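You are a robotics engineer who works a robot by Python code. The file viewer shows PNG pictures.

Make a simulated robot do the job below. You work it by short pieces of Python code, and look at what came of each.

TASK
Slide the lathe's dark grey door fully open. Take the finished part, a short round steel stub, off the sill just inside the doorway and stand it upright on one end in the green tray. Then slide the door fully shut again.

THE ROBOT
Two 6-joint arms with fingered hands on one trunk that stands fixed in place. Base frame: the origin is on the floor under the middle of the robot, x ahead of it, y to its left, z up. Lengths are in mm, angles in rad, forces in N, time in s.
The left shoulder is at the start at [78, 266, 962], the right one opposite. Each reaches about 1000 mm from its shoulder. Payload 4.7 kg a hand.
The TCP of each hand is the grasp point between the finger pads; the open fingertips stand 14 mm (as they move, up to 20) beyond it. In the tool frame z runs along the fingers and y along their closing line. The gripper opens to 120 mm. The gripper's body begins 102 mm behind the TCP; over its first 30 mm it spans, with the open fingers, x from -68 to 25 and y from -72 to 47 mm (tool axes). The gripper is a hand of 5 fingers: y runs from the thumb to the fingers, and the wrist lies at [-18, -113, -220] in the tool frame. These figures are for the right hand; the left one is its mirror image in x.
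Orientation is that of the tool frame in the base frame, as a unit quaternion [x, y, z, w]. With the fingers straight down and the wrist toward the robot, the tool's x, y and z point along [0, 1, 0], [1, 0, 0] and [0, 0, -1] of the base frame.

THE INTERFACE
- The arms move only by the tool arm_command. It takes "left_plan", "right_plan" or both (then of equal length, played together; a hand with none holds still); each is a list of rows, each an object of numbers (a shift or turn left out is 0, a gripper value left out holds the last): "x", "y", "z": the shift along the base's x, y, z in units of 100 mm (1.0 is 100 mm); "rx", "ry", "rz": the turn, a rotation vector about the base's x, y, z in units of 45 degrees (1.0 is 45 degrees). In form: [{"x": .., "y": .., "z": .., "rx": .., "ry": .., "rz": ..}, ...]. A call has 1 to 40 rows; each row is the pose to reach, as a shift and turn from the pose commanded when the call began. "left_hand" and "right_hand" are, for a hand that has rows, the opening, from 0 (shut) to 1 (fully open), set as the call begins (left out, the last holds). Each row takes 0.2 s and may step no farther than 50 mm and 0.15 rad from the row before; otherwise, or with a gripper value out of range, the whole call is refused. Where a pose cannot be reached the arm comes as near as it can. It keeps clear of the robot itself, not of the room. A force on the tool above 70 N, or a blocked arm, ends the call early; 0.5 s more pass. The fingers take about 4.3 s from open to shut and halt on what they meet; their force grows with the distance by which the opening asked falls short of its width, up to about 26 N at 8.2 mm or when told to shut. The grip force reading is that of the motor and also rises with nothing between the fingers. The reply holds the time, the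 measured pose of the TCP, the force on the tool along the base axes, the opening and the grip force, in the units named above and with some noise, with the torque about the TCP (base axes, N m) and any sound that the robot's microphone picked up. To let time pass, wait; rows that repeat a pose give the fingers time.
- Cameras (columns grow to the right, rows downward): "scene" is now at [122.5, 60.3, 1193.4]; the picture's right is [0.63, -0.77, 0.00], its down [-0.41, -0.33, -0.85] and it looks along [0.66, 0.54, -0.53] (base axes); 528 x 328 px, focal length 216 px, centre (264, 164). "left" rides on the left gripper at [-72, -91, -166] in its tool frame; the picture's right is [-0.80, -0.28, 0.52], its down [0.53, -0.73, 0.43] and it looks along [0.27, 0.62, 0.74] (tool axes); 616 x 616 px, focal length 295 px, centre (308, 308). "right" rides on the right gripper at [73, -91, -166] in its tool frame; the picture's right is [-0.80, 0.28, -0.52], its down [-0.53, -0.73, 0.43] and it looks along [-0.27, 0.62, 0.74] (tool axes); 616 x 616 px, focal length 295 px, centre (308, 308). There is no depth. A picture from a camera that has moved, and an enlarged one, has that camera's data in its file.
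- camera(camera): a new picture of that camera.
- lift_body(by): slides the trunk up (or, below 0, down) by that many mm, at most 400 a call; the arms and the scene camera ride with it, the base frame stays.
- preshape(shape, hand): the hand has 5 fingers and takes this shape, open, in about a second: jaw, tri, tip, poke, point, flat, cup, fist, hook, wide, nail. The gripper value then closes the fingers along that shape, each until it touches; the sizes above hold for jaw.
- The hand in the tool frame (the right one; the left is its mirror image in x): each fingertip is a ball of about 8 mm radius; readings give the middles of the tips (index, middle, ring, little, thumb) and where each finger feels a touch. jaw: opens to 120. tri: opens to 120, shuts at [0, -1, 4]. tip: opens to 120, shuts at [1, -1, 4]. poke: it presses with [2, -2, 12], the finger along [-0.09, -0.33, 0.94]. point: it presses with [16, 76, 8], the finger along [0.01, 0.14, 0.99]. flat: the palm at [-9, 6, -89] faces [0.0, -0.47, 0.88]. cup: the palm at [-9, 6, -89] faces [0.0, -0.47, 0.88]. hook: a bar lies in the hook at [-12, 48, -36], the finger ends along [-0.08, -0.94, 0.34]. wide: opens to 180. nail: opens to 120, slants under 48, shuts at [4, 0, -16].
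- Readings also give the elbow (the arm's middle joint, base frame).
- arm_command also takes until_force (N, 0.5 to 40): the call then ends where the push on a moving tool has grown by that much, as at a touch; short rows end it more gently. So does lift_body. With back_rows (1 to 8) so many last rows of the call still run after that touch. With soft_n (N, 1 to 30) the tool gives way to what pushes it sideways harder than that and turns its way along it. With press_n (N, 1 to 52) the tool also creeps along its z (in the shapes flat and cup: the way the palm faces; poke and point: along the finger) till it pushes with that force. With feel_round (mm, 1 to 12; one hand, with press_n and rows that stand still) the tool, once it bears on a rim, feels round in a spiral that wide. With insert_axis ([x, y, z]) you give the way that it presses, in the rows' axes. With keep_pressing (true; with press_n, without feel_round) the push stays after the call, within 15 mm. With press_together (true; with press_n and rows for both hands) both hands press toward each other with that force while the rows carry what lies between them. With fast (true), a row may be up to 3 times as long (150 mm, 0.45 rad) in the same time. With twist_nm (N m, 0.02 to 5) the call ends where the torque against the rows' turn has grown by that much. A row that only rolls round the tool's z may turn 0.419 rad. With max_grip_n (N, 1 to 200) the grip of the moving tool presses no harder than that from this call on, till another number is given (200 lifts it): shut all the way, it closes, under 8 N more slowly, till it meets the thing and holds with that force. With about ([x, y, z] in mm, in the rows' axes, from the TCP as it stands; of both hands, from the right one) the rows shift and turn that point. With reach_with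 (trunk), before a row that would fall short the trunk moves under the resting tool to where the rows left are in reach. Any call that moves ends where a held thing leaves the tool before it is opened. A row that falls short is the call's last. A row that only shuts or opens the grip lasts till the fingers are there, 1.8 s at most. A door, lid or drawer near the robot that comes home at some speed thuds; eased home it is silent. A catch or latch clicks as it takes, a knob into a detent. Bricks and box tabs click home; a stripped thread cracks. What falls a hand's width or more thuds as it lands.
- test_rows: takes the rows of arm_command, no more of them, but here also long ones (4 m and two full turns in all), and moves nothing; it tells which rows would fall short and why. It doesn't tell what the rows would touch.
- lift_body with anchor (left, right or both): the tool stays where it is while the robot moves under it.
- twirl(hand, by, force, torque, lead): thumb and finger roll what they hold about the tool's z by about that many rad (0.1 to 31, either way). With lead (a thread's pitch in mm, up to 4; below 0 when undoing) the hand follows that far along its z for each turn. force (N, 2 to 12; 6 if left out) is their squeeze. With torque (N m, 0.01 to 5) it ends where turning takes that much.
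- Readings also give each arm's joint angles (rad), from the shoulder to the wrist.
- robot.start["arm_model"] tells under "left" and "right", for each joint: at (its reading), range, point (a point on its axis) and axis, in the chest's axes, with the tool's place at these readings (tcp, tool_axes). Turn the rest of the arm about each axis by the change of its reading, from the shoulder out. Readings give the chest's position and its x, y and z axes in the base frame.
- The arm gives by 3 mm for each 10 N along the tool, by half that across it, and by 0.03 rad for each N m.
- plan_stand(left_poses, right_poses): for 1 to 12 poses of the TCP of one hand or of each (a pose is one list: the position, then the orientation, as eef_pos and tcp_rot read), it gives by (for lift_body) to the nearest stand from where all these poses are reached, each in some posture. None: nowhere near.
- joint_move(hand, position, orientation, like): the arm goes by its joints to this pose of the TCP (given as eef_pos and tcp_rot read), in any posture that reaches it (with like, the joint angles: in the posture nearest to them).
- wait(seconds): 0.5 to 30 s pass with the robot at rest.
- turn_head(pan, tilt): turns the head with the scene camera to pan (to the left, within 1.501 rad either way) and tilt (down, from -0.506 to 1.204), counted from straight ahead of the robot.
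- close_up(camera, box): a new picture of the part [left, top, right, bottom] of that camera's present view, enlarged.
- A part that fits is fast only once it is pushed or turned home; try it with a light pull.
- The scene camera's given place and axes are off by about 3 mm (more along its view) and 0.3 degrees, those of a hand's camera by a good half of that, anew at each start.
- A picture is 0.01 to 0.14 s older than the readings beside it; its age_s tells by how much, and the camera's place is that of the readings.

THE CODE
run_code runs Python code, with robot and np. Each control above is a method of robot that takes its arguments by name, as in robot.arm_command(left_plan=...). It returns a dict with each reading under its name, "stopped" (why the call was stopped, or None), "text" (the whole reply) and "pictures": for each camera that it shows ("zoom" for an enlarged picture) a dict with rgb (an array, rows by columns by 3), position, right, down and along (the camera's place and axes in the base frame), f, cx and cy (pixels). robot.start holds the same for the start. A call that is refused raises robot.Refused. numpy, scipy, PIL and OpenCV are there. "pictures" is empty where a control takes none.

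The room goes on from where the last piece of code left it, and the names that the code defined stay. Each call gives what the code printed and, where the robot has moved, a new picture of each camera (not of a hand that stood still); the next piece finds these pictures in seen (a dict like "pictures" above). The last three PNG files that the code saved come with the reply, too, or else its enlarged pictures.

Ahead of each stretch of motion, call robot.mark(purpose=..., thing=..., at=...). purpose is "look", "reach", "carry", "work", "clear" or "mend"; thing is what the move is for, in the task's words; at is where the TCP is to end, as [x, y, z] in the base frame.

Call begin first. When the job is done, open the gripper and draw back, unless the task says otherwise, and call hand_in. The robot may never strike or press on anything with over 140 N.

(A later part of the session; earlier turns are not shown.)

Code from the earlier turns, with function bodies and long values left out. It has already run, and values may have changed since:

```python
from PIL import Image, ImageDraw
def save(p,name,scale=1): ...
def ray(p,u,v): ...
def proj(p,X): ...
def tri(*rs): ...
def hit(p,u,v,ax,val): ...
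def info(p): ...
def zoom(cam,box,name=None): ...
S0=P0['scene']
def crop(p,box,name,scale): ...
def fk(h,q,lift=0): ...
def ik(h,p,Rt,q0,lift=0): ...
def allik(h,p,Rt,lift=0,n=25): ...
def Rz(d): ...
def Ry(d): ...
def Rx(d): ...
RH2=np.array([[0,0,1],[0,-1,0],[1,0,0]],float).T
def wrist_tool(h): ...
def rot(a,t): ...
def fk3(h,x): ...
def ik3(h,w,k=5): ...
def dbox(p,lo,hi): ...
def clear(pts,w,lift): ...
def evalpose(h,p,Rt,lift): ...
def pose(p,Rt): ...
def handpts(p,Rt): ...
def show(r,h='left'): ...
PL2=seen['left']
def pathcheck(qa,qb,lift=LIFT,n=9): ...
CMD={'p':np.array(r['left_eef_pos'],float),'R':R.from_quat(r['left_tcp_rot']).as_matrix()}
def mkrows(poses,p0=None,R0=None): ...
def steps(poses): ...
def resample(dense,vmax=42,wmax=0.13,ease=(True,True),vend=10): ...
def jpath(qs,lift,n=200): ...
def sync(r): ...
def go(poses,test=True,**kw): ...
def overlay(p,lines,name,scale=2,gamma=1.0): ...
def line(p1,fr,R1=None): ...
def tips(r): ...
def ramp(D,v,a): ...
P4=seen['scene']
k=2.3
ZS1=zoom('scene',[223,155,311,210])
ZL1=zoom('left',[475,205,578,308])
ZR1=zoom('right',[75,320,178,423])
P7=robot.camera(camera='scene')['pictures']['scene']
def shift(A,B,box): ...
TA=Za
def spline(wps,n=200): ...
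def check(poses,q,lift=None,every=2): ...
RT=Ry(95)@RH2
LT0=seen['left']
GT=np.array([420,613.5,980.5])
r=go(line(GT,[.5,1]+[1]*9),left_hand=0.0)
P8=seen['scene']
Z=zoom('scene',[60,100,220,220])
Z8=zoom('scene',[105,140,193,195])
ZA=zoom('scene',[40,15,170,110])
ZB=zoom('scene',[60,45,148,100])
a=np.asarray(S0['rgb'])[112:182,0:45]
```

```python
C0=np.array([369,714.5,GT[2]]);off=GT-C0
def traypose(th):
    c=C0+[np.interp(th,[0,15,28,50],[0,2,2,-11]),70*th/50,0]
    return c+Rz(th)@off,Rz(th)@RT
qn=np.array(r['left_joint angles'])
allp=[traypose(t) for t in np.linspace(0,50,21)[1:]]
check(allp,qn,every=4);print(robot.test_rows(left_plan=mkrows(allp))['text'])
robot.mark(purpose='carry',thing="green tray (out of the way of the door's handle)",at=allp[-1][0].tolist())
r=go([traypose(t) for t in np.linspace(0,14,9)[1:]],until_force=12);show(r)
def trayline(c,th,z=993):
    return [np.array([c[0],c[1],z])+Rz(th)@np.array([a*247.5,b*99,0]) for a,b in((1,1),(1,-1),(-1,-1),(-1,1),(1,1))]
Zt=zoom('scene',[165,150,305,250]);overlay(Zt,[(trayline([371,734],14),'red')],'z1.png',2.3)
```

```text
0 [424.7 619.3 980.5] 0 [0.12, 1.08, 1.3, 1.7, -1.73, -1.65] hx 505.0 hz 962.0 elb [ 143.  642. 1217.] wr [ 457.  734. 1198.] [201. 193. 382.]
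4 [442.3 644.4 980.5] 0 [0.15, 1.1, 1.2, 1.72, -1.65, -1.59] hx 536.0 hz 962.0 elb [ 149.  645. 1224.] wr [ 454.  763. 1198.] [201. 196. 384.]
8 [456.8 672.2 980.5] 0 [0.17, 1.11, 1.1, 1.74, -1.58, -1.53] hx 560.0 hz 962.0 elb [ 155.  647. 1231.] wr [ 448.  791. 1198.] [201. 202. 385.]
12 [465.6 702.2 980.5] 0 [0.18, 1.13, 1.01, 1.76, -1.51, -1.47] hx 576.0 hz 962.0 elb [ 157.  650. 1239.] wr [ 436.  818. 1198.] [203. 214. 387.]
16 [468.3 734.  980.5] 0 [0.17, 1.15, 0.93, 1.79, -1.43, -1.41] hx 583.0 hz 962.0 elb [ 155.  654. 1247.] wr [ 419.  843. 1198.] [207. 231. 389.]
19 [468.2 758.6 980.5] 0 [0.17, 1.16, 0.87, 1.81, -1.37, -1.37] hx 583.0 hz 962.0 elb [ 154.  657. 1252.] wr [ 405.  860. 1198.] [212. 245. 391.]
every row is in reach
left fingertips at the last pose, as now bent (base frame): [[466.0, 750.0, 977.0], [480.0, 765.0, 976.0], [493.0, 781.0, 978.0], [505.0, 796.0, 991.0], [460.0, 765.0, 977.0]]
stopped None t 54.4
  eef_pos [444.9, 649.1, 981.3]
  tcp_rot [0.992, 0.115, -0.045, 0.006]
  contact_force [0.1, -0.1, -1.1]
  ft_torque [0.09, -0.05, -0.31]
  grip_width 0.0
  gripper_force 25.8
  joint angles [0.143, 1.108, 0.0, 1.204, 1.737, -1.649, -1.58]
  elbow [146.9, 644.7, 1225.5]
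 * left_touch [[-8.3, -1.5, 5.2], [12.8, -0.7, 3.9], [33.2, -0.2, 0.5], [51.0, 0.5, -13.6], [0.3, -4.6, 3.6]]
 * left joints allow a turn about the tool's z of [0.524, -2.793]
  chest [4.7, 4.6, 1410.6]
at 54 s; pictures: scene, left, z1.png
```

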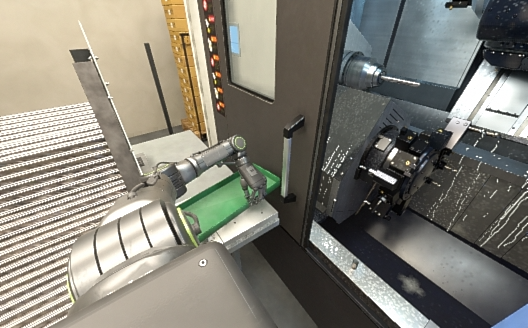

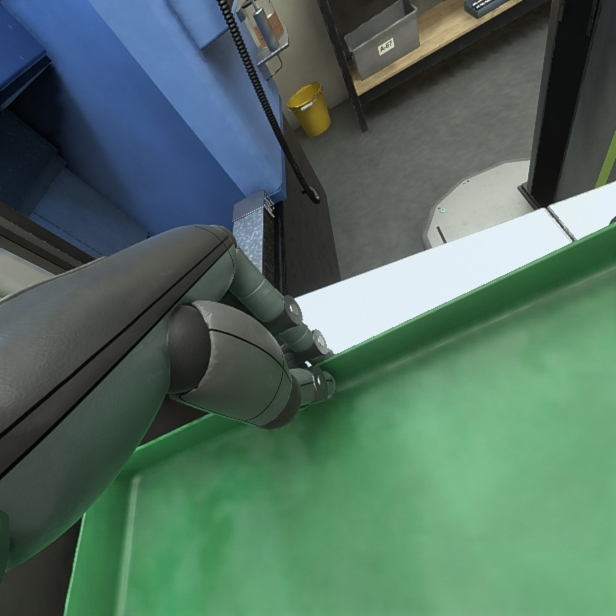

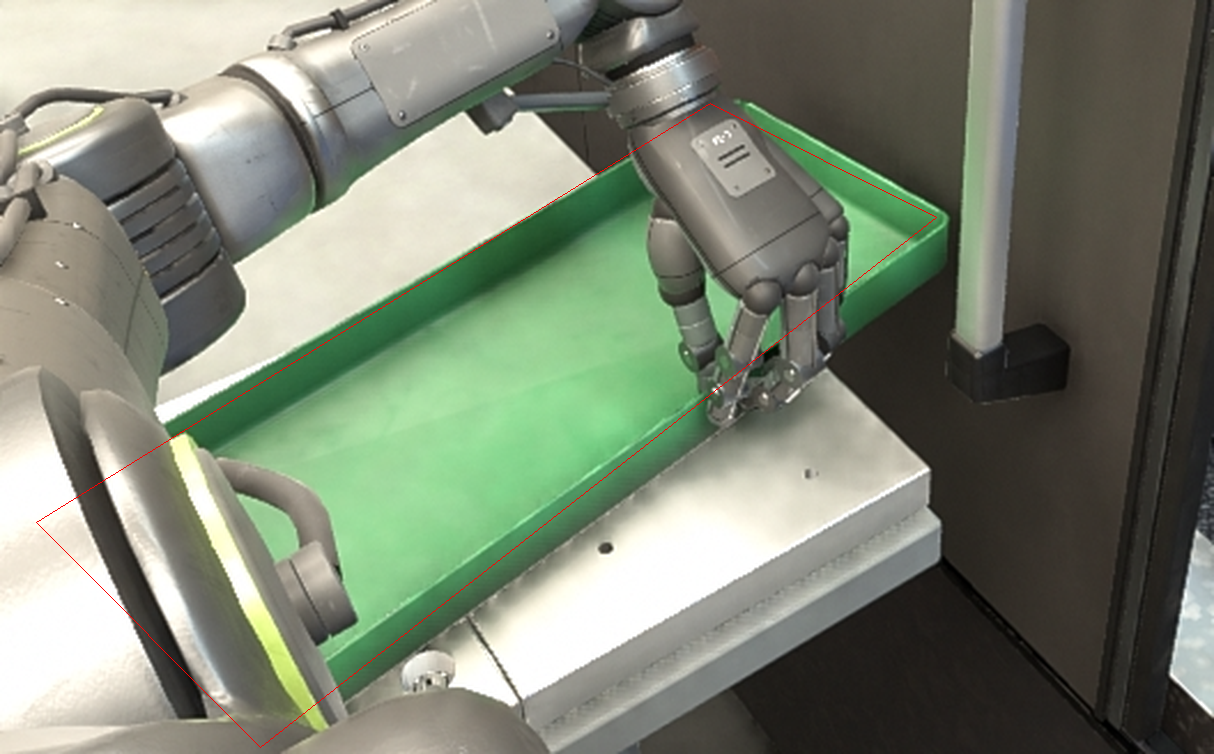

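```python
def tray_from(p,near,far,z=993,sc=1):
    a,b=[hit(p,u/sc,v/sc,2,z)[:2] for u,v in near];e=(a-b)/np.linalg.norm(a-b);n=np.array([-e[1],e[0]])
    f=np.mean([(hit(p,u/sc,v/sc,2,z)[:2]-a)@e for u,v in far]);cor=a+f*e
    return 'corner',cor,'centre',cor-247.5*e+99*n,'theta',round(float(np.degrees(np.arctan2(e[1],e[0]))),1)
print(tray_from(LT0,[(300,379),(614,210)],[(86,520),(72,612)]))
print(tray_from(seen['left'],[(335,355),(614,224)],[(83,515),(64,612)]))
```

```text
('corner', array([615.3, 616.7]), 'centre', array([367.2, 714.2]), 'theta', 0.4)
('corner', array([638.1, 687.7]), 'centre', array([376.9, 741. ]), 'theta', 10.3)
at 54 s; pictures: none, as the robot has not moved
```

```python
off=np.array([53,-101,0.])
def traypose(th,lag=3.7):
    c=np.array([np.interp(th,[10.3,20,28,50],[376,371.5,371.5,358]),np.interp(th,[10.3,50],[741,785]),GT[2]])
    return c+Rz(th)@off,Rz(th+lag)@RT
r=go([traypose(t) for t in np.linspace(10.3,50,21)[1:]],until_force=12);show(r)
Zt=zoom('scene',[165,150,305,250]);overlay(Zt,[(trayline([358,785],50),'red'),([[573,600,993],[573,840,993],[648,840,993]],'yellow')],'z1.png',2.3)
```

```text
stopped None t 59.6
  eef_pos [468.6, 761.6, 981.7]
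  tcp_rot [0.895, 0.444, -0.041, 0.019]
  contact_force [2.2, 1.2, -0.3]
  ft_torque [0.08, 0.02, -0.54]
  grip_width 0.0
  gripper_force 25.6
  joint angles [0.134, 1.183, 0.0, 0.925, 1.833, -1.325, -1.304]
  elbow [144.8, 662.8, 1256.7]
 * left_touch [[-4.4, -0.7, 5.5], [13.8, -1.2, 3.9], [33.1, -0.4, 0.9], [51.5, 1.1, -14.0], [0.2, -3.8, 3.2]]
 * left joints allow a turn about the tool's z of [0.524, -2.793]
  chest [3.3, 6.3, 1410.1]
at 60 s; pictures: scene, left, z1.png
```

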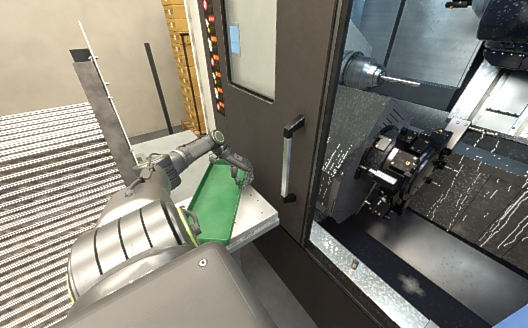

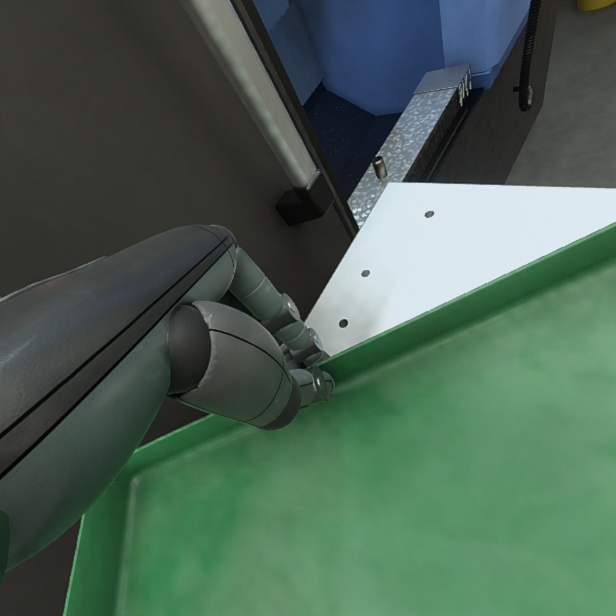

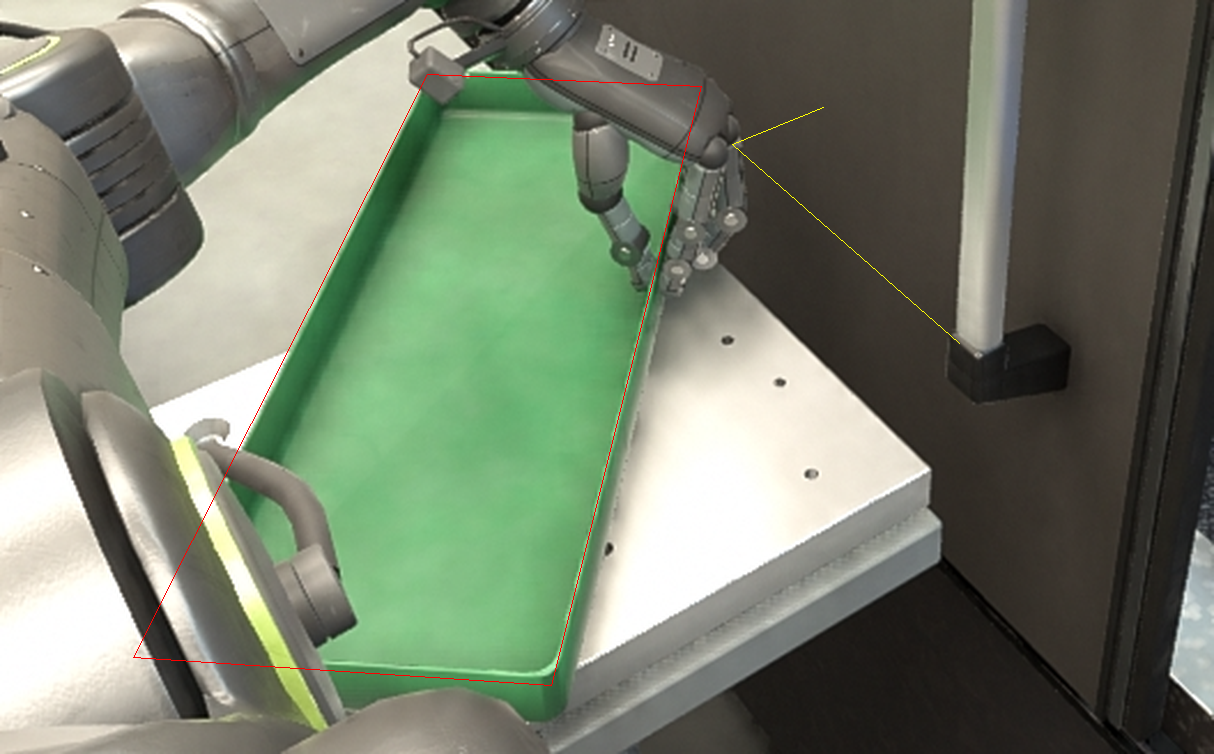

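```python
print(tray_from(seen['left'],[(335,354),(614,223)],[(83,515),(64,612)]))
LT2=seen['left'];ZL2=zoom('left',[330,115,433,218])
qn=np.array(r['left_joint angles'])
Rg2=Rz(7)@Ry(30)@RH2;G2=np.array([580,597.5,1180.])
p0=CMD['p'].copy();R0=CMD['R'].copy();Rrel=Rz(51)@RT
rel=line(p0,[.4,.8,1],Rrel)
path=resample(spline([None,(p0,Rrel),(p0+[0,-3,50],Rz(48)@Ry(92)@RH2),([485,665,1130],Rz(22)@Ry(58)@RH2),([530,598,1178],Rz(8)@Ry(33)@RH2),(G2,Rg2)]),vmax=34,wmax=0.13)
q=check(rel+path,qn)
T60=np.array([[-7,38,5],[13,38,5],[33,39,0],[51,39,-18],[0,-40,4.]])
for p,Rt in path[-9:]: print((p+T60@Rt.T)[:,:2].round().tolist())
check([(G2+[0,d,0],Rg2) for d in(50,100,150,200,235)],q,every=1)
print(steps(rel+path),robot.test_rows(left_plan=mkrows(rel+path+[(G2+[0,235,0],Rg2)]))['text'])
```

```text
('corner', array([595.8, 912.6]), 'centre', array([360. , 788.4]), 'theta', 49.6)
0 [469.4 760.7 980.5] 0 [0.16, 1.17, 0.89, 1.82, -1.33, -1.33] hx 584.0 hz 962.0 elb [ 149.  658. 1253.] wr [ 402.  859. 1198.] [211. 248. 392.]
2 [469.4 760.7 980.5] 0 [0.17, 1.16, 0.87, 1.81, -1.36, -1.36] hx 584.0 hz 962.0 elb [ 154.  657. 1252.] wr [ 405.  861. 1198.] [212. 245. 391.]
4 [ 469.4  759.4 1012.9] 0 [0.13, 1.22, 0.96, 1.85, -1.35, -1.32] hx 583.0 hz 996.0 elb [ 140.  667. 1272.] wr [ 404.  857. 1232.] [243. 246. 397.]
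6 [ 471.2  740.9 1067.3] 0 [-0.02, 1.36, 1.23, 2.0, -1.2, -1.37] hx 580.0 hz 1051.0 elb [  98.  685. 1323.] wr [ 392.  825. 1287.] [292. 258. 408.]
8 [ 475.8  709.3 1096.7] 0 [-0.21, 1.5, 1.46, 2.16, -0.94, -1.54] hx 580.0 hz 1075.0 elb [  66.  694. 1379.] wr [ 374.  782. 1312.] [315. 276. 414.]
10 [ 482.3  675.6 1121.5] 0 [-0.42, 1.67, 1.64, 2.46, -0.64, -1.9] hx 578.0 hz 1097.0 elb [  56.  693. 1451.] wr [ 355.  743. 1324.] [327. 295. 413.]
12 [ 493.1  640.4 1148.5] 11 [-0.53, 1.76, 1.74, 2.86, -0.47, -2.41] hx 576.0 hz 1120.0 elb [  64.  689. 1486.] wr [ 347.  714. 1324.] [327. 303. 410.]
14 [ 514.   605.4 1172.1] 20 [-0.44, 1.67, 1.81, 2.86, -0.43, -2.62] hx 580.0 hz 1142.0 elb [  54.  693. 1451.] wr [ 352.  689. 1313.] [316. 298. 413.]
16 [ 558.4  597.6 1179.7] 0 [-0.33, 1.57, 1.79, 2.75, -0.45, -2.63] hx 615.0 hz 1149.0 elb [  53.  695. 1407.] wr [ 365.  687. 1308.] [311. 285. 414.]
18 [ 580.   597.5 1180. ] 0 [-0.21, 1.47, 1.75, 2.48, -0.51, -2.42] hx 635.0 hz 1149.0 elb [  64.  693. 1367.] wr [ 386.  688. 1306.] [309. 264. 413.]
[[495.0, 639.0], [511.0, 647.0], [525.0, 652.0], [532.0, 655.0], [468.0, 713.0]]
[[497.0, 622.0], [513.0, 628.0], [526.0, 632.0], [531.0, 633.0], [475.0, 697.0]]
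[[502.0, 603.0], [517.0, 608.0], [528.0, 610.0], [530.0, 611.0], [484.0, 679.0]]
[[509.0, 585.0], [523.0, 588.0], [533.0, 590.0], [532.0, 590.0], [495.0, 662.0]]
[[520.0, 568.0], [532.0, 570.0], [540.0, 571.0], [537.0, 570.0], [510.0, 645.0]]
[[542.0, 560.0], [553.0, 562.0], [559.0, 562.0], [554.0, 561.0], [535.0, 638.0]]
[[564.0, 560.0], [574.0, 561.0], [580.0, 561.0], [574.0, 560.0], [557.0, 638.0]]
[[578.0, 560.0], [588.0, 561.0], [594.0, 561.0], [588.0, 560.0], [571.0, 638.0]]
[[585.0, 560.0], [595.0, 561.0], [601.0, 561.0], [595.0, 560.0], [579.0, 638.0]]
0 [ 580.   647.5 1180. ] 0 [-0.19, 1.47, 1.59, 2.6, -0.65, -2.55] hx 635.0 hz 1149.0 elb [  67.  693. 1367.] wr [ 386.  738. 1306.] [309. 264. 413.]
1 [ 580.   697.5 1180. ] 0 [-0.13, 1.45, 1.41, 2.61, -0.81, -2.61] hx 635.0 hz 1149.0 elb [  76.  692. 1356.] wr [ 386.  788. 1306.] [309. 264. 412.]
2 [ 580.   747.5 1180. ] 0 [-0.03, 1.4, 1.2, 2.56, -0.99, -2.64] hx 635.0 hz 1149.0 elb [  96.  689. 1340.] wr [ 386.  838. 1306.] [312. 264. 410.]
3 [ 580.   797.5 1180. ] 0 [0.12, 1.35, 0.94, 2.47, -1.2, -2.68] hx 635.0 hz 1149.0 elb [ 131.  683. 1324.] wr [ 386.  888. 1306.] [314. 264. 407.]
4 [ 580.   832.5 1180. ] 0 [0.29, 1.31, 0.68, 2.36, -1.38, -2.73] hx 635.0 hz 1149.0 elb [ 173.  675. 1321.] wr [ 386.  923. 1306.] [311. 264. 402.]
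(np.float64(32.28717925032271), 0.12395590965244023) left hand would fall short: row 13, 14, 15, 16 (row 13: joint 4 at its end (1 is at the shoulder); short by 24.0 mm and 0.122 rad; another posture of the arm reaches the last pose; with reach_with the robot looks for a place from which the rows are in reach)
left fingertips at the last pose, as now bent (base frame): [[582.0, 829.0, 1174.0], [591.0, 828.0, 1191.0], [598.0, 829.0, 1208.0], [594.0, 828.0, 1232.0], [582.0, 843.0, 1178.0]]
at 60 s; pictures: scene, 121_zoom.png
```

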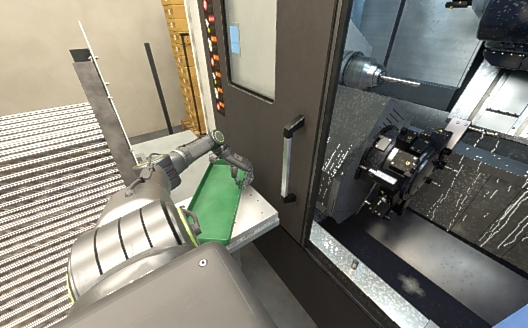

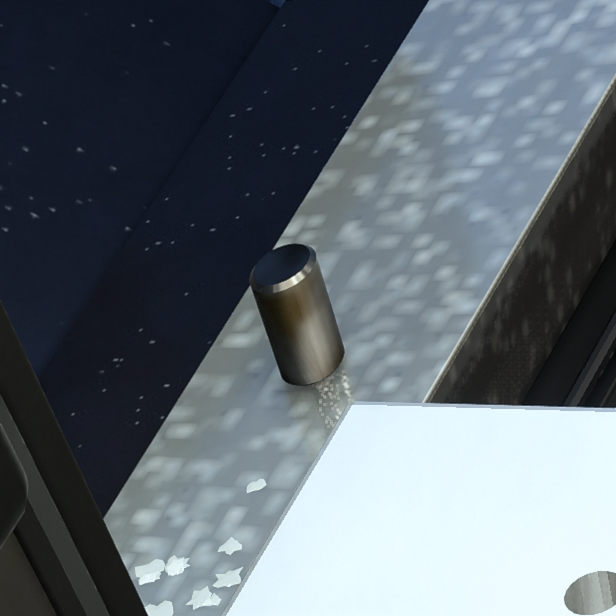

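```python
G2=np.array([580,597.5,1135.]);Rg2=Rz(8)@Ry(30)@RH2
path=resample(spline([None,(p0,Rrel),(p0+[2,-3,45],Rz(48)@Ry(92)@RH2),([495,665,1085],Rz(20)@Ry(60)@RH2),([535,597,1128],Rz(7)@Ry(35)@RH2),(G2,Rg2)]),vmax=34,wmax=0.13)
q=check(rel+path,qn,every=3)
for p,Rt in path[-9:-3]: print((p+T60@Rt.T)[:,:2].round().tolist())
t=robot.test_rows(left_plan=mkrows(rel+path+[(G2+[0,232,0],Rg2)]))['text'];print(t)
assert t.startswith('every')
robot.mark(purpose='reach',thing="handle of the lathe's door",at=G2.tolist())
r=go(rel+path,left_hand=0.5);show(r)
assert not r['stopped']
r=go([(G2,Rg2)]*7,left_hand=0.0);show(r);print(tips(r))
```

```text
0 [469.4 760.7 980.5] 0 [0.16, 1.17, 0.89, 1.82, -1.33, -1.33] hx 584.0 hz 962.0 elb [ 149.  658. 1253.] wr [ 402.  859. 1198.] [211. 248. 392.]
3 [469.7 760.5 991.8] 0 [0.16, 1.18, 0.9, 1.82, -1.36, -1.34] hx 584.0 hz 973.0 elb [ 149.  660. 1259.] wr [ 405.  860. 1210.] [223. 245. 393.]
6 [ 477.   735.7 1052. ] 0 [-0.0, 1.32, 1.22, 1.96, -1.2, -1.41] hx 585.0 hz 1035.0 elb [ 102.  682. 1307.] wr [ 397.  820. 1272.] [276. 253. 406.]
9 [ 489.   684.3 1075.1] 0 [-0.2, 1.43, 1.52, 2.1, -0.9, -1.69] hx 586.0 hz 1051.0 elb [  63.  691. 1351.] wr [ 376.  759. 1284.] [287. 274. 412.]
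12 [ 508.6  626.1 1107. ] 0 [-0.35, 1.52, 1.73, 2.39, -0.58, -2.16] hx 585.0 hz 1078.0 elb [  42.  694. 1389.] wr [ 352.  708. 1281.] [284. 298. 413.]
15 [ 557.6  597.1 1132.7] 0 [-0.25, 1.4, 1.75, 2.42, -0.52, -2.43] hx 615.0 hz 1102.0 elb [  48.  689. 1339.] wr [ 367.  687. 1264.] [267. 283. 410.]
17 [ 580.   597.5 1135. ] 0 [-0.18, 1.34, 1.72, 2.3, -0.54, -2.35] hx 637.0 hz 1104.0 elb [  60.  684. 1312.] wr [ 384.  685. 1261.] [264. 266. 407.]
[[501.0, 648.0], [517.0, 655.0], [533.0, 661.0], [541.0, 665.0], [474.0, 721.0]]
[[504.0, 629.0], [521.0, 635.0], [535.0, 639.0], [541.0, 642.0], [483.0, 704.0]]
[[509.0, 609.0], [525.0, 614.0], [538.0, 617.0], [542.0, 618.0], [492.0, 686.0]]
[[515.0, 589.0], [530.0, 592.0], [541.0, 593.0], [542.0, 594.0], [503.0, 666.0]]
[[524.0, 569.0], [537.0, 572.0], [546.0, 572.0], [545.0, 572.0], [515.0, 647.0]]
[[540.0, 559.0], [552.0, 561.0], [559.0, 561.0], [555.0, 560.0], [534.0, 637.0]]
every row is in reach
left fingertips at the last pose, as now bent (base frame): [[582.0, 826.0, 1129.0], [591.0, 825.0, 1146.0], [598.0, 826.0, 1163.0], [595.0, 825.0, 1187.0], [582.0, 840.0, 1133.0]]
stopped None t 63.7
  eef_pos [578.6, 596.8, 1135.3]
  tcp_rot [0.866, 0.057, 0.496, -0.035]
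  contact_force [0.1, 0.5, -0.2]
  ft_torque [-0.01, -0.05, -0.05]
  grip_width 60.0
  gripper_force 0.0
  joint angles [-0.188, 1.363, 0.0, 1.738, 2.311, -0.529, -2.34]
  elbow [58.9, 685.0, 1320.8]
 * left joints allow a turn about the tool's z of [2.094, -0.349]
  chest [3.1, 5.5, 1409.6]
stopped None t 66.8
  eef_pos [578.9, 596.3, 1135.1]
  tcp_rot [0.866, 0.057, 0.496, -0.035]
  contact_force [0.2, -3.0, -0.2]
  ft_torque [0.19, 0.1, -0.17]
  grip_width 20.9
  gripper_force 25.4
  joint angles [-0.19, 1.363, 0.0, 1.74, 2.309, -0.525, -2.344]
  elbow [58.9, 685.0, 1320.8]
 * left_mean force [-0.06, -1.27, 0.02]
 * left_touch [[-7.2, 13.4, 5.2], [15.0, 14.4, 4.7], [30.8, 14.1, -3.1], [51.4, 14.6, -14.9], [-0.2, -14.2, 2.9]]
 * right_mean force [-0.03, -0.03, -0.09]
 * left joints allow a turn about the tool's z of [2.094, -0.349]
  chest [3.4, 5.1, 1409.6]
[[ 582.3  579.4 1126.6]
 [ 592.9  577.6 1144.9]
 [ 597.2  579.3 1162.6]
 [ 594.8  578.  1186.1]
 [ 578.8  617.  1133.8]]
at 67 s; pictures: scene, left
```

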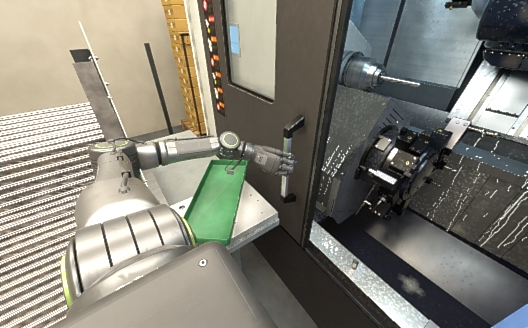

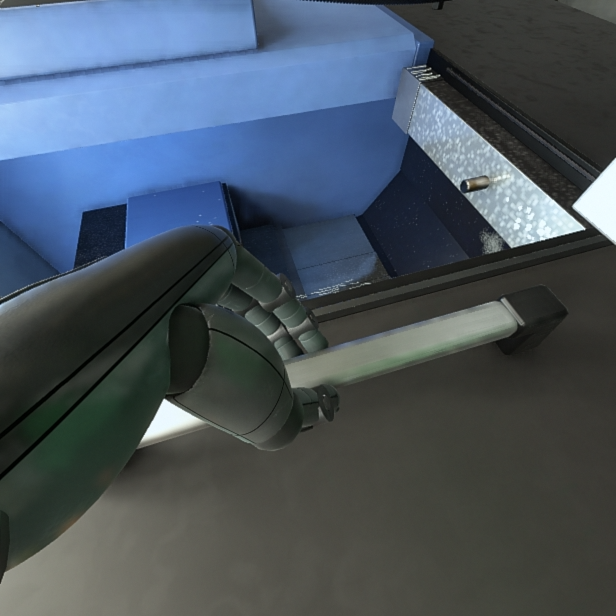

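```python
ZL3=zoom('left',[420,130,523,233]);save(ZL3,'z1.png',1.5)
robot.mark(purpose='work',thing="lathe's door (slide it fully open)",at=[580,830,1135])
r=go(line([579.5,830,1135],np.linspace(0,1,24)[1:]),until_force=26);show(r);print(tips(r))
```

```text
stopped None t 76.7
  eef_pos [579.5, 825.6, 1136.2]
  tcp_rot [0.865, 0.053, 0.498, -0.032]
  contact_force [-0.5, -10.3, 0.7]
  ft_torque [0.15, 0.07, -0.4]
  grip_width 21.5
  gripper_force 26.5
  joint angles [0.25, 1.269, 0.0, 0.693, 2.361, -1.34, -2.782]
  elbow [169.0, 670.6, 1297.9]
 * left_touch [[-7.7, 15.1, 6.3], [11.6, 15.3, 5.5], [30.9, 16.4, -1.9], [50.6, 15.6, -13.5], [-0.7, -12.2, 1.7]]
 * left joints allow a turn about the tool's z of [0.524, -0.698]
  chest [3.5, 1.4, 1409.7]
[[ 583.3  805.6 1128.1]
 [ 593.2  805.  1144.8]
 [ 599.3  806.8 1164.7]
 [ 595.3  805.2 1185.7]
 [ 580.3  844.7 1133.9]]
at 77 s; pictures: scene, left, z1.png
```

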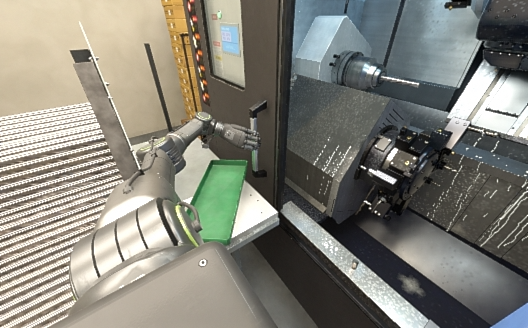

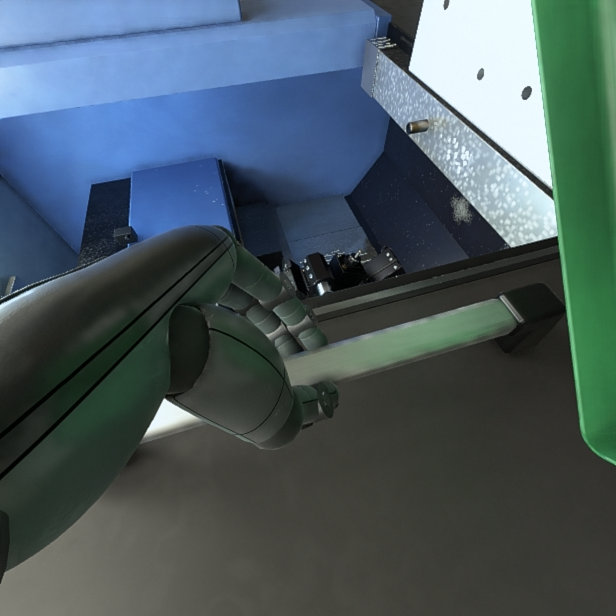

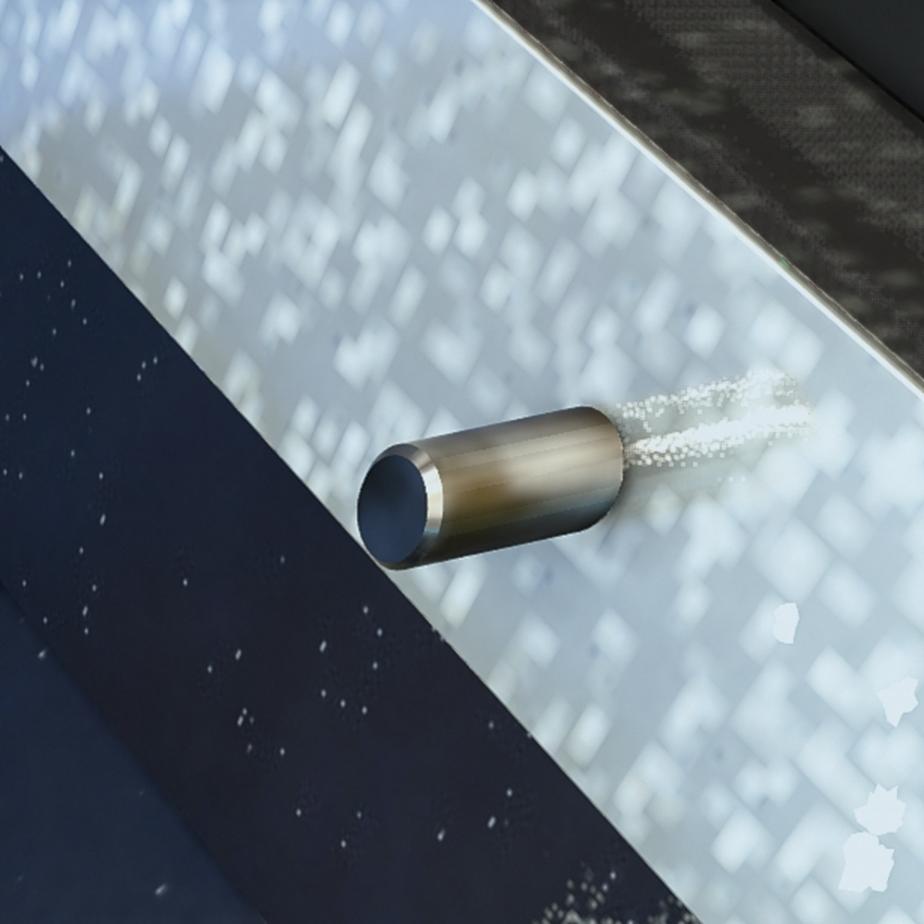

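```python
P9=seen['scene'];PL9=seen['left']
Z=zoom('scene',[160,20,248,75]);save(Z,'z1.png',2.3)
Zt=zoom('scene',[205,140,293,195]);save(Zt,'z2.png',2.3)
for uv in [(540,60),(566,305),(583,435)]: print('tray rim',hit(PL9,*uv,2,993))
qn=np.array(r['left_joint angles'])
for yaw in (8,12,16): check([(np.array([579.5,y,1135]),Rz(yaw)@Ry(30)@RH2) for y in (850,872)],qn,every=1)
```

```text
tray rim [449.5 752.7 993. ]
tray rim [531.7 850.  993. ]
tray rim [582.1 912.5 993. ]
0 [ 579.5  850.  1135. ] 0 [0.44, 1.23, 0.39, 2.23, -1.49, -2.88] hx 636.0 hz 1104.0 elb [ 218.  658. 1309.] wr [ 384.  937. 1261.] [279. 266. 392.]
1 [ 579.5  872.  1135. ] 11 [0.59, 1.23, 0.17, 2.12, -1.57, -2.98] hx 636.0 hz 1104.0 elb [ 251.  651. 1330.] wr [ 378.  945. 1263.] [289. 272. 387.]
0 [ 579.5  850.  1135. ] 0 [0.28, 1.26, 0.62, 2.34, -1.31, -2.78] hx 642.0 hz 1104.0 elb [ 176.  668. 1299.] wr [ 378.  923. 1261.] [276. 272. 398.]
1 [ 579.5  872.  1135. ] 0 [0.58, 1.23, 0.17, 2.13, -1.52, -2.95] hx 642.0 hz 1104.0 elb [ 251.  651. 1328.] wr [ 378.  945. 1261.] [287. 272. 387.]
0 [ 579.5  850.  1135. ] 0 [0.18, 1.28, 0.77, 2.41, -1.15, -2.71] hx 647.0 hz 1104.0 elb [ 149.  674. 1298.] wr [ 373.  909. 1261.] [277. 277. 401.]
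1 [ 579.5  872.  1135. ] 0 [0.31, 1.26, 0.56, 2.33, -1.28, -2.78] hx 647.0 hz 1104.0 elb [ 184.  667. 1301.] wr [ 373.  931. 1261.] [277. 277. 397.]
at 77 s; pictures: z1.png, z2.png
```

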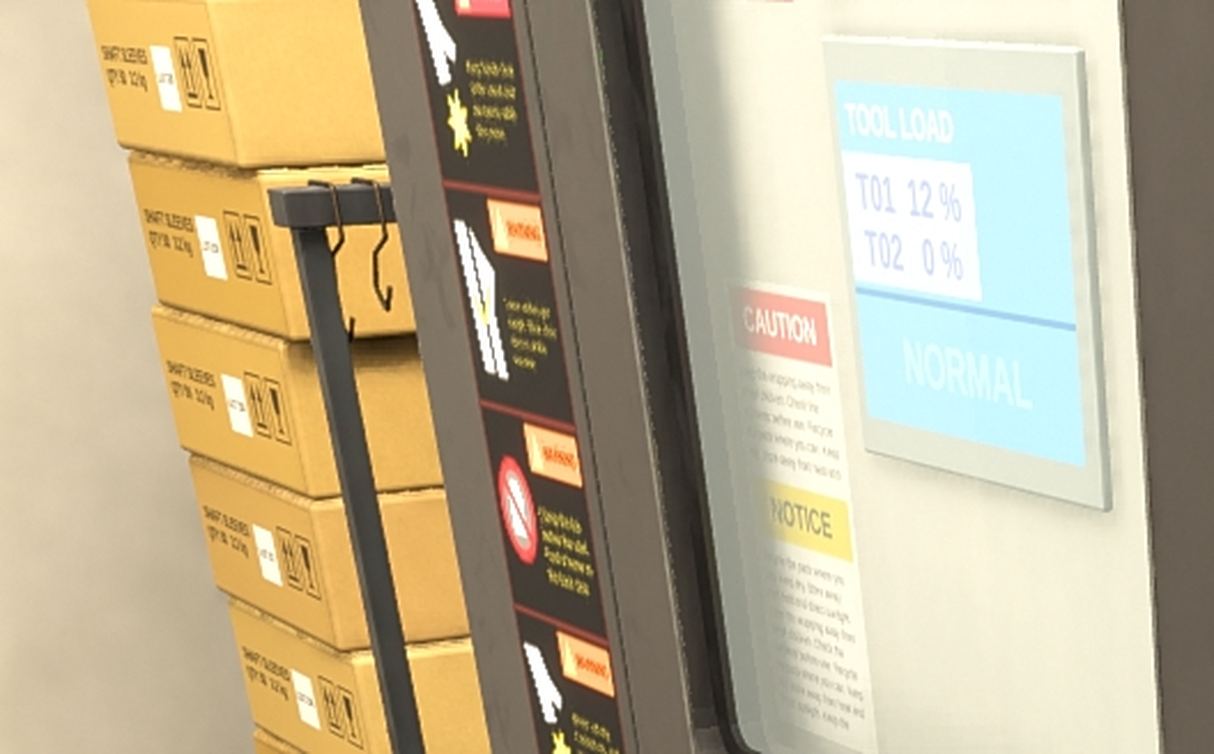

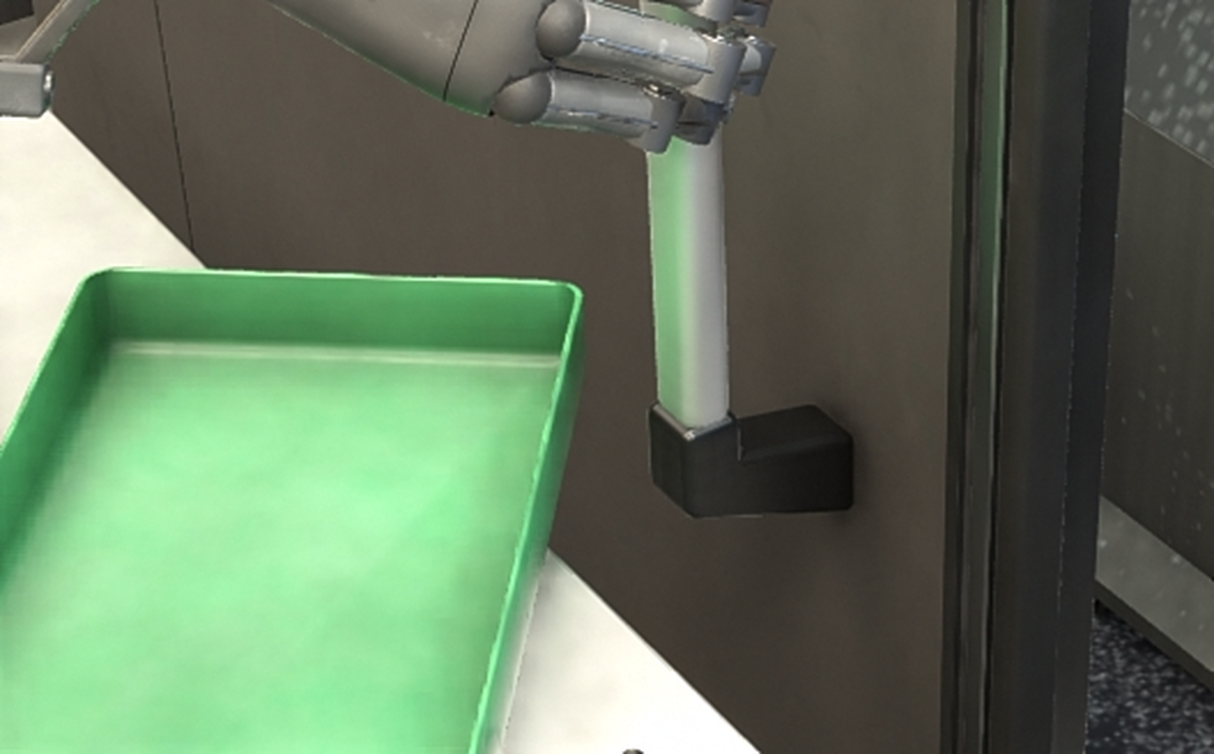

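```python
robot.mark(purpose='work',thing="lathe's door (slide it fully open)",at=[580,876,1135])
r=go(line([579.5,876,1135],np.linspace(0,1,13)[1:],Rz(16)@Ry(30)@RH2),until_force=14);show(r);print(tips(r));print(r['text'][-400:])
```

```text
stopped stopped in row 5 (left hand): the force on the tool changed by as much as was asked; the commanded pose now lies on the row's line, as far along as the tool got t 78.2
  eef_pos [579.5, 831.8, 1136.6]
  tcp_rot [0.865, 0.055, 0.498, -0.033]
  contact_force [1.5, -10.8, 3.0]
  ft_torque [0.14, 0.16, -0.26]
  grip_width 21.4
  gripper_force 25.1
  joint angles [0.265, 1.267, 0.0, 0.668, 2.351, -1.351, -2.786]
  elbow [170.5, 671.2, 1301.3]
 * left_touch [[-7.1, 15.7, 6.2], [13.1, 16.9, 6.1], [31.0, 17.5, -1.6], [51.5, 17.7, -13.8], [-0.7, -11.0, 2.1]]
 * left joints allow a turn about the tool's z of [0.524, -0.698]
 * stopped in row 5 (left hand) the force on the tool changed by as much as was asked; the commanded pose now lies on the row's line, as far along as the tool got
  chest [3.5, 5.1, 1410.9]
[[ 582.7  811.7 1128.1]
 [ 593.2  810.4 1145.9]
 [ 599.4  813.1 1165.1]
 [ 594.8  810.1 1187.2]
 [ 580.   848.9 1134.6]]
turn about the tool's z of: [0.524, -0.698]
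trunk travel left (down, up): [-887.0, 53.0]
chest position: [3.5, 5.1, 1410.9]
chest axes: [[1.0, 0.0008, -0.0028], [-0.0008, 1.0, -0.0029], [0.0028, 0.0029, 1.0]]
head pan, tilt: [0.951, 0.599]
stopped in row 5 (left hand): the force on the tool changed by as much as was asked; the commanded pose now lies on the row's line, as far along as the tool got
at 78 s; pictures: scene, right, left
```

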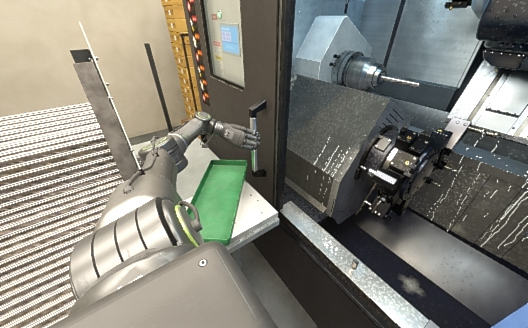

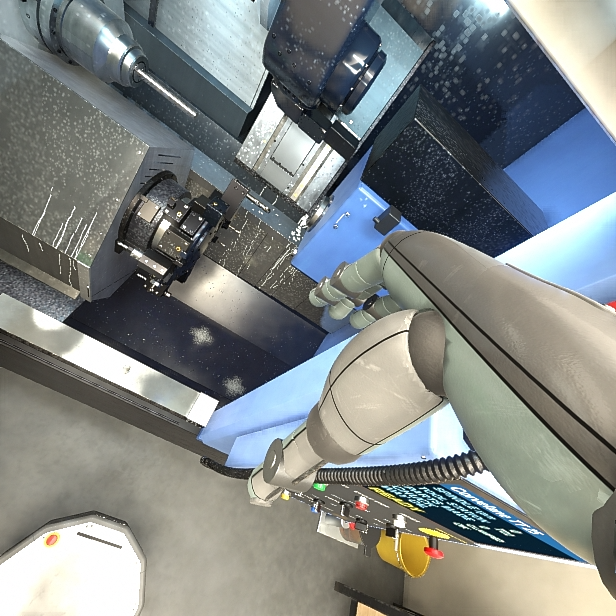

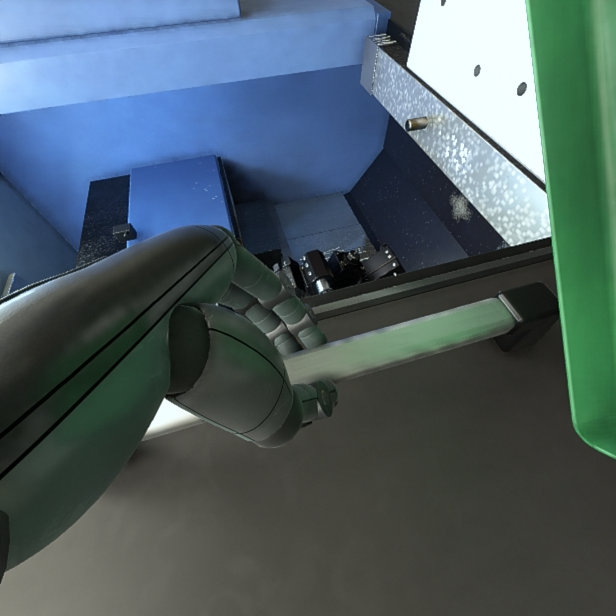

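```python
P10=seen['scene'];PR10=seen['right'];PL10=seen['left'];r_open=r
ZOPEN=zoom('scene',[205,140,293,195])
print('stub top',tri(ray(ZS1,602/2.3,318/2.3),ray(ZL1,353/1.5,468/1.5),ray(ZR1,456/1.5,426/1.5),ray(ZL2,282,264),ray(ZL3,392/1.5,509/1.5)))
print('stub top (left cams)',tri(ray(ZL1,353/1.5,468/1.5),ray(ZL2,282,264),ray(ZL3,392/1.5,509/1.5),ray(ZR1,456/1.5,426/1.5)))
X=tri(ray(ZL1,353/1.5,468/1.5),ray(ZL2,282,264),ray(ZL3,392/1.5,509/1.5),ray(ZR1,456/1.5,426/1.5))[0]
def circ(c,rad): return [np.array(c)+[rad*np.cos(a),rad*np.sin(a),0] for a in np.linspace(0,2*np.pi,33)]
overlay(ZL3,[(circ(X-[0,0,1.5],12.5),'red'),(circ(X-[0,0,48.5],12.5),'red')],'z1.png',1.5)
Zs=zoom('scene',[300,90,490,240]);overlay(Zs,[],'z2.png',2.3,0.6)
Zr=zoom('right',[40,130,260,350]);overlay(Zr,[],'z3.png',1.8,0.6)
```

```text
stub top (array([744.9, 278.4, 741.2]), [5.5, 4.0, 2.5, 2.6, 3.9])
stub top (left cams) (array([744.9, 277. , 738.7]), [2.7, 3.5, 2.4, 2.8])
at 78 s; pictures: z1.png, z2.png, z3.png
```

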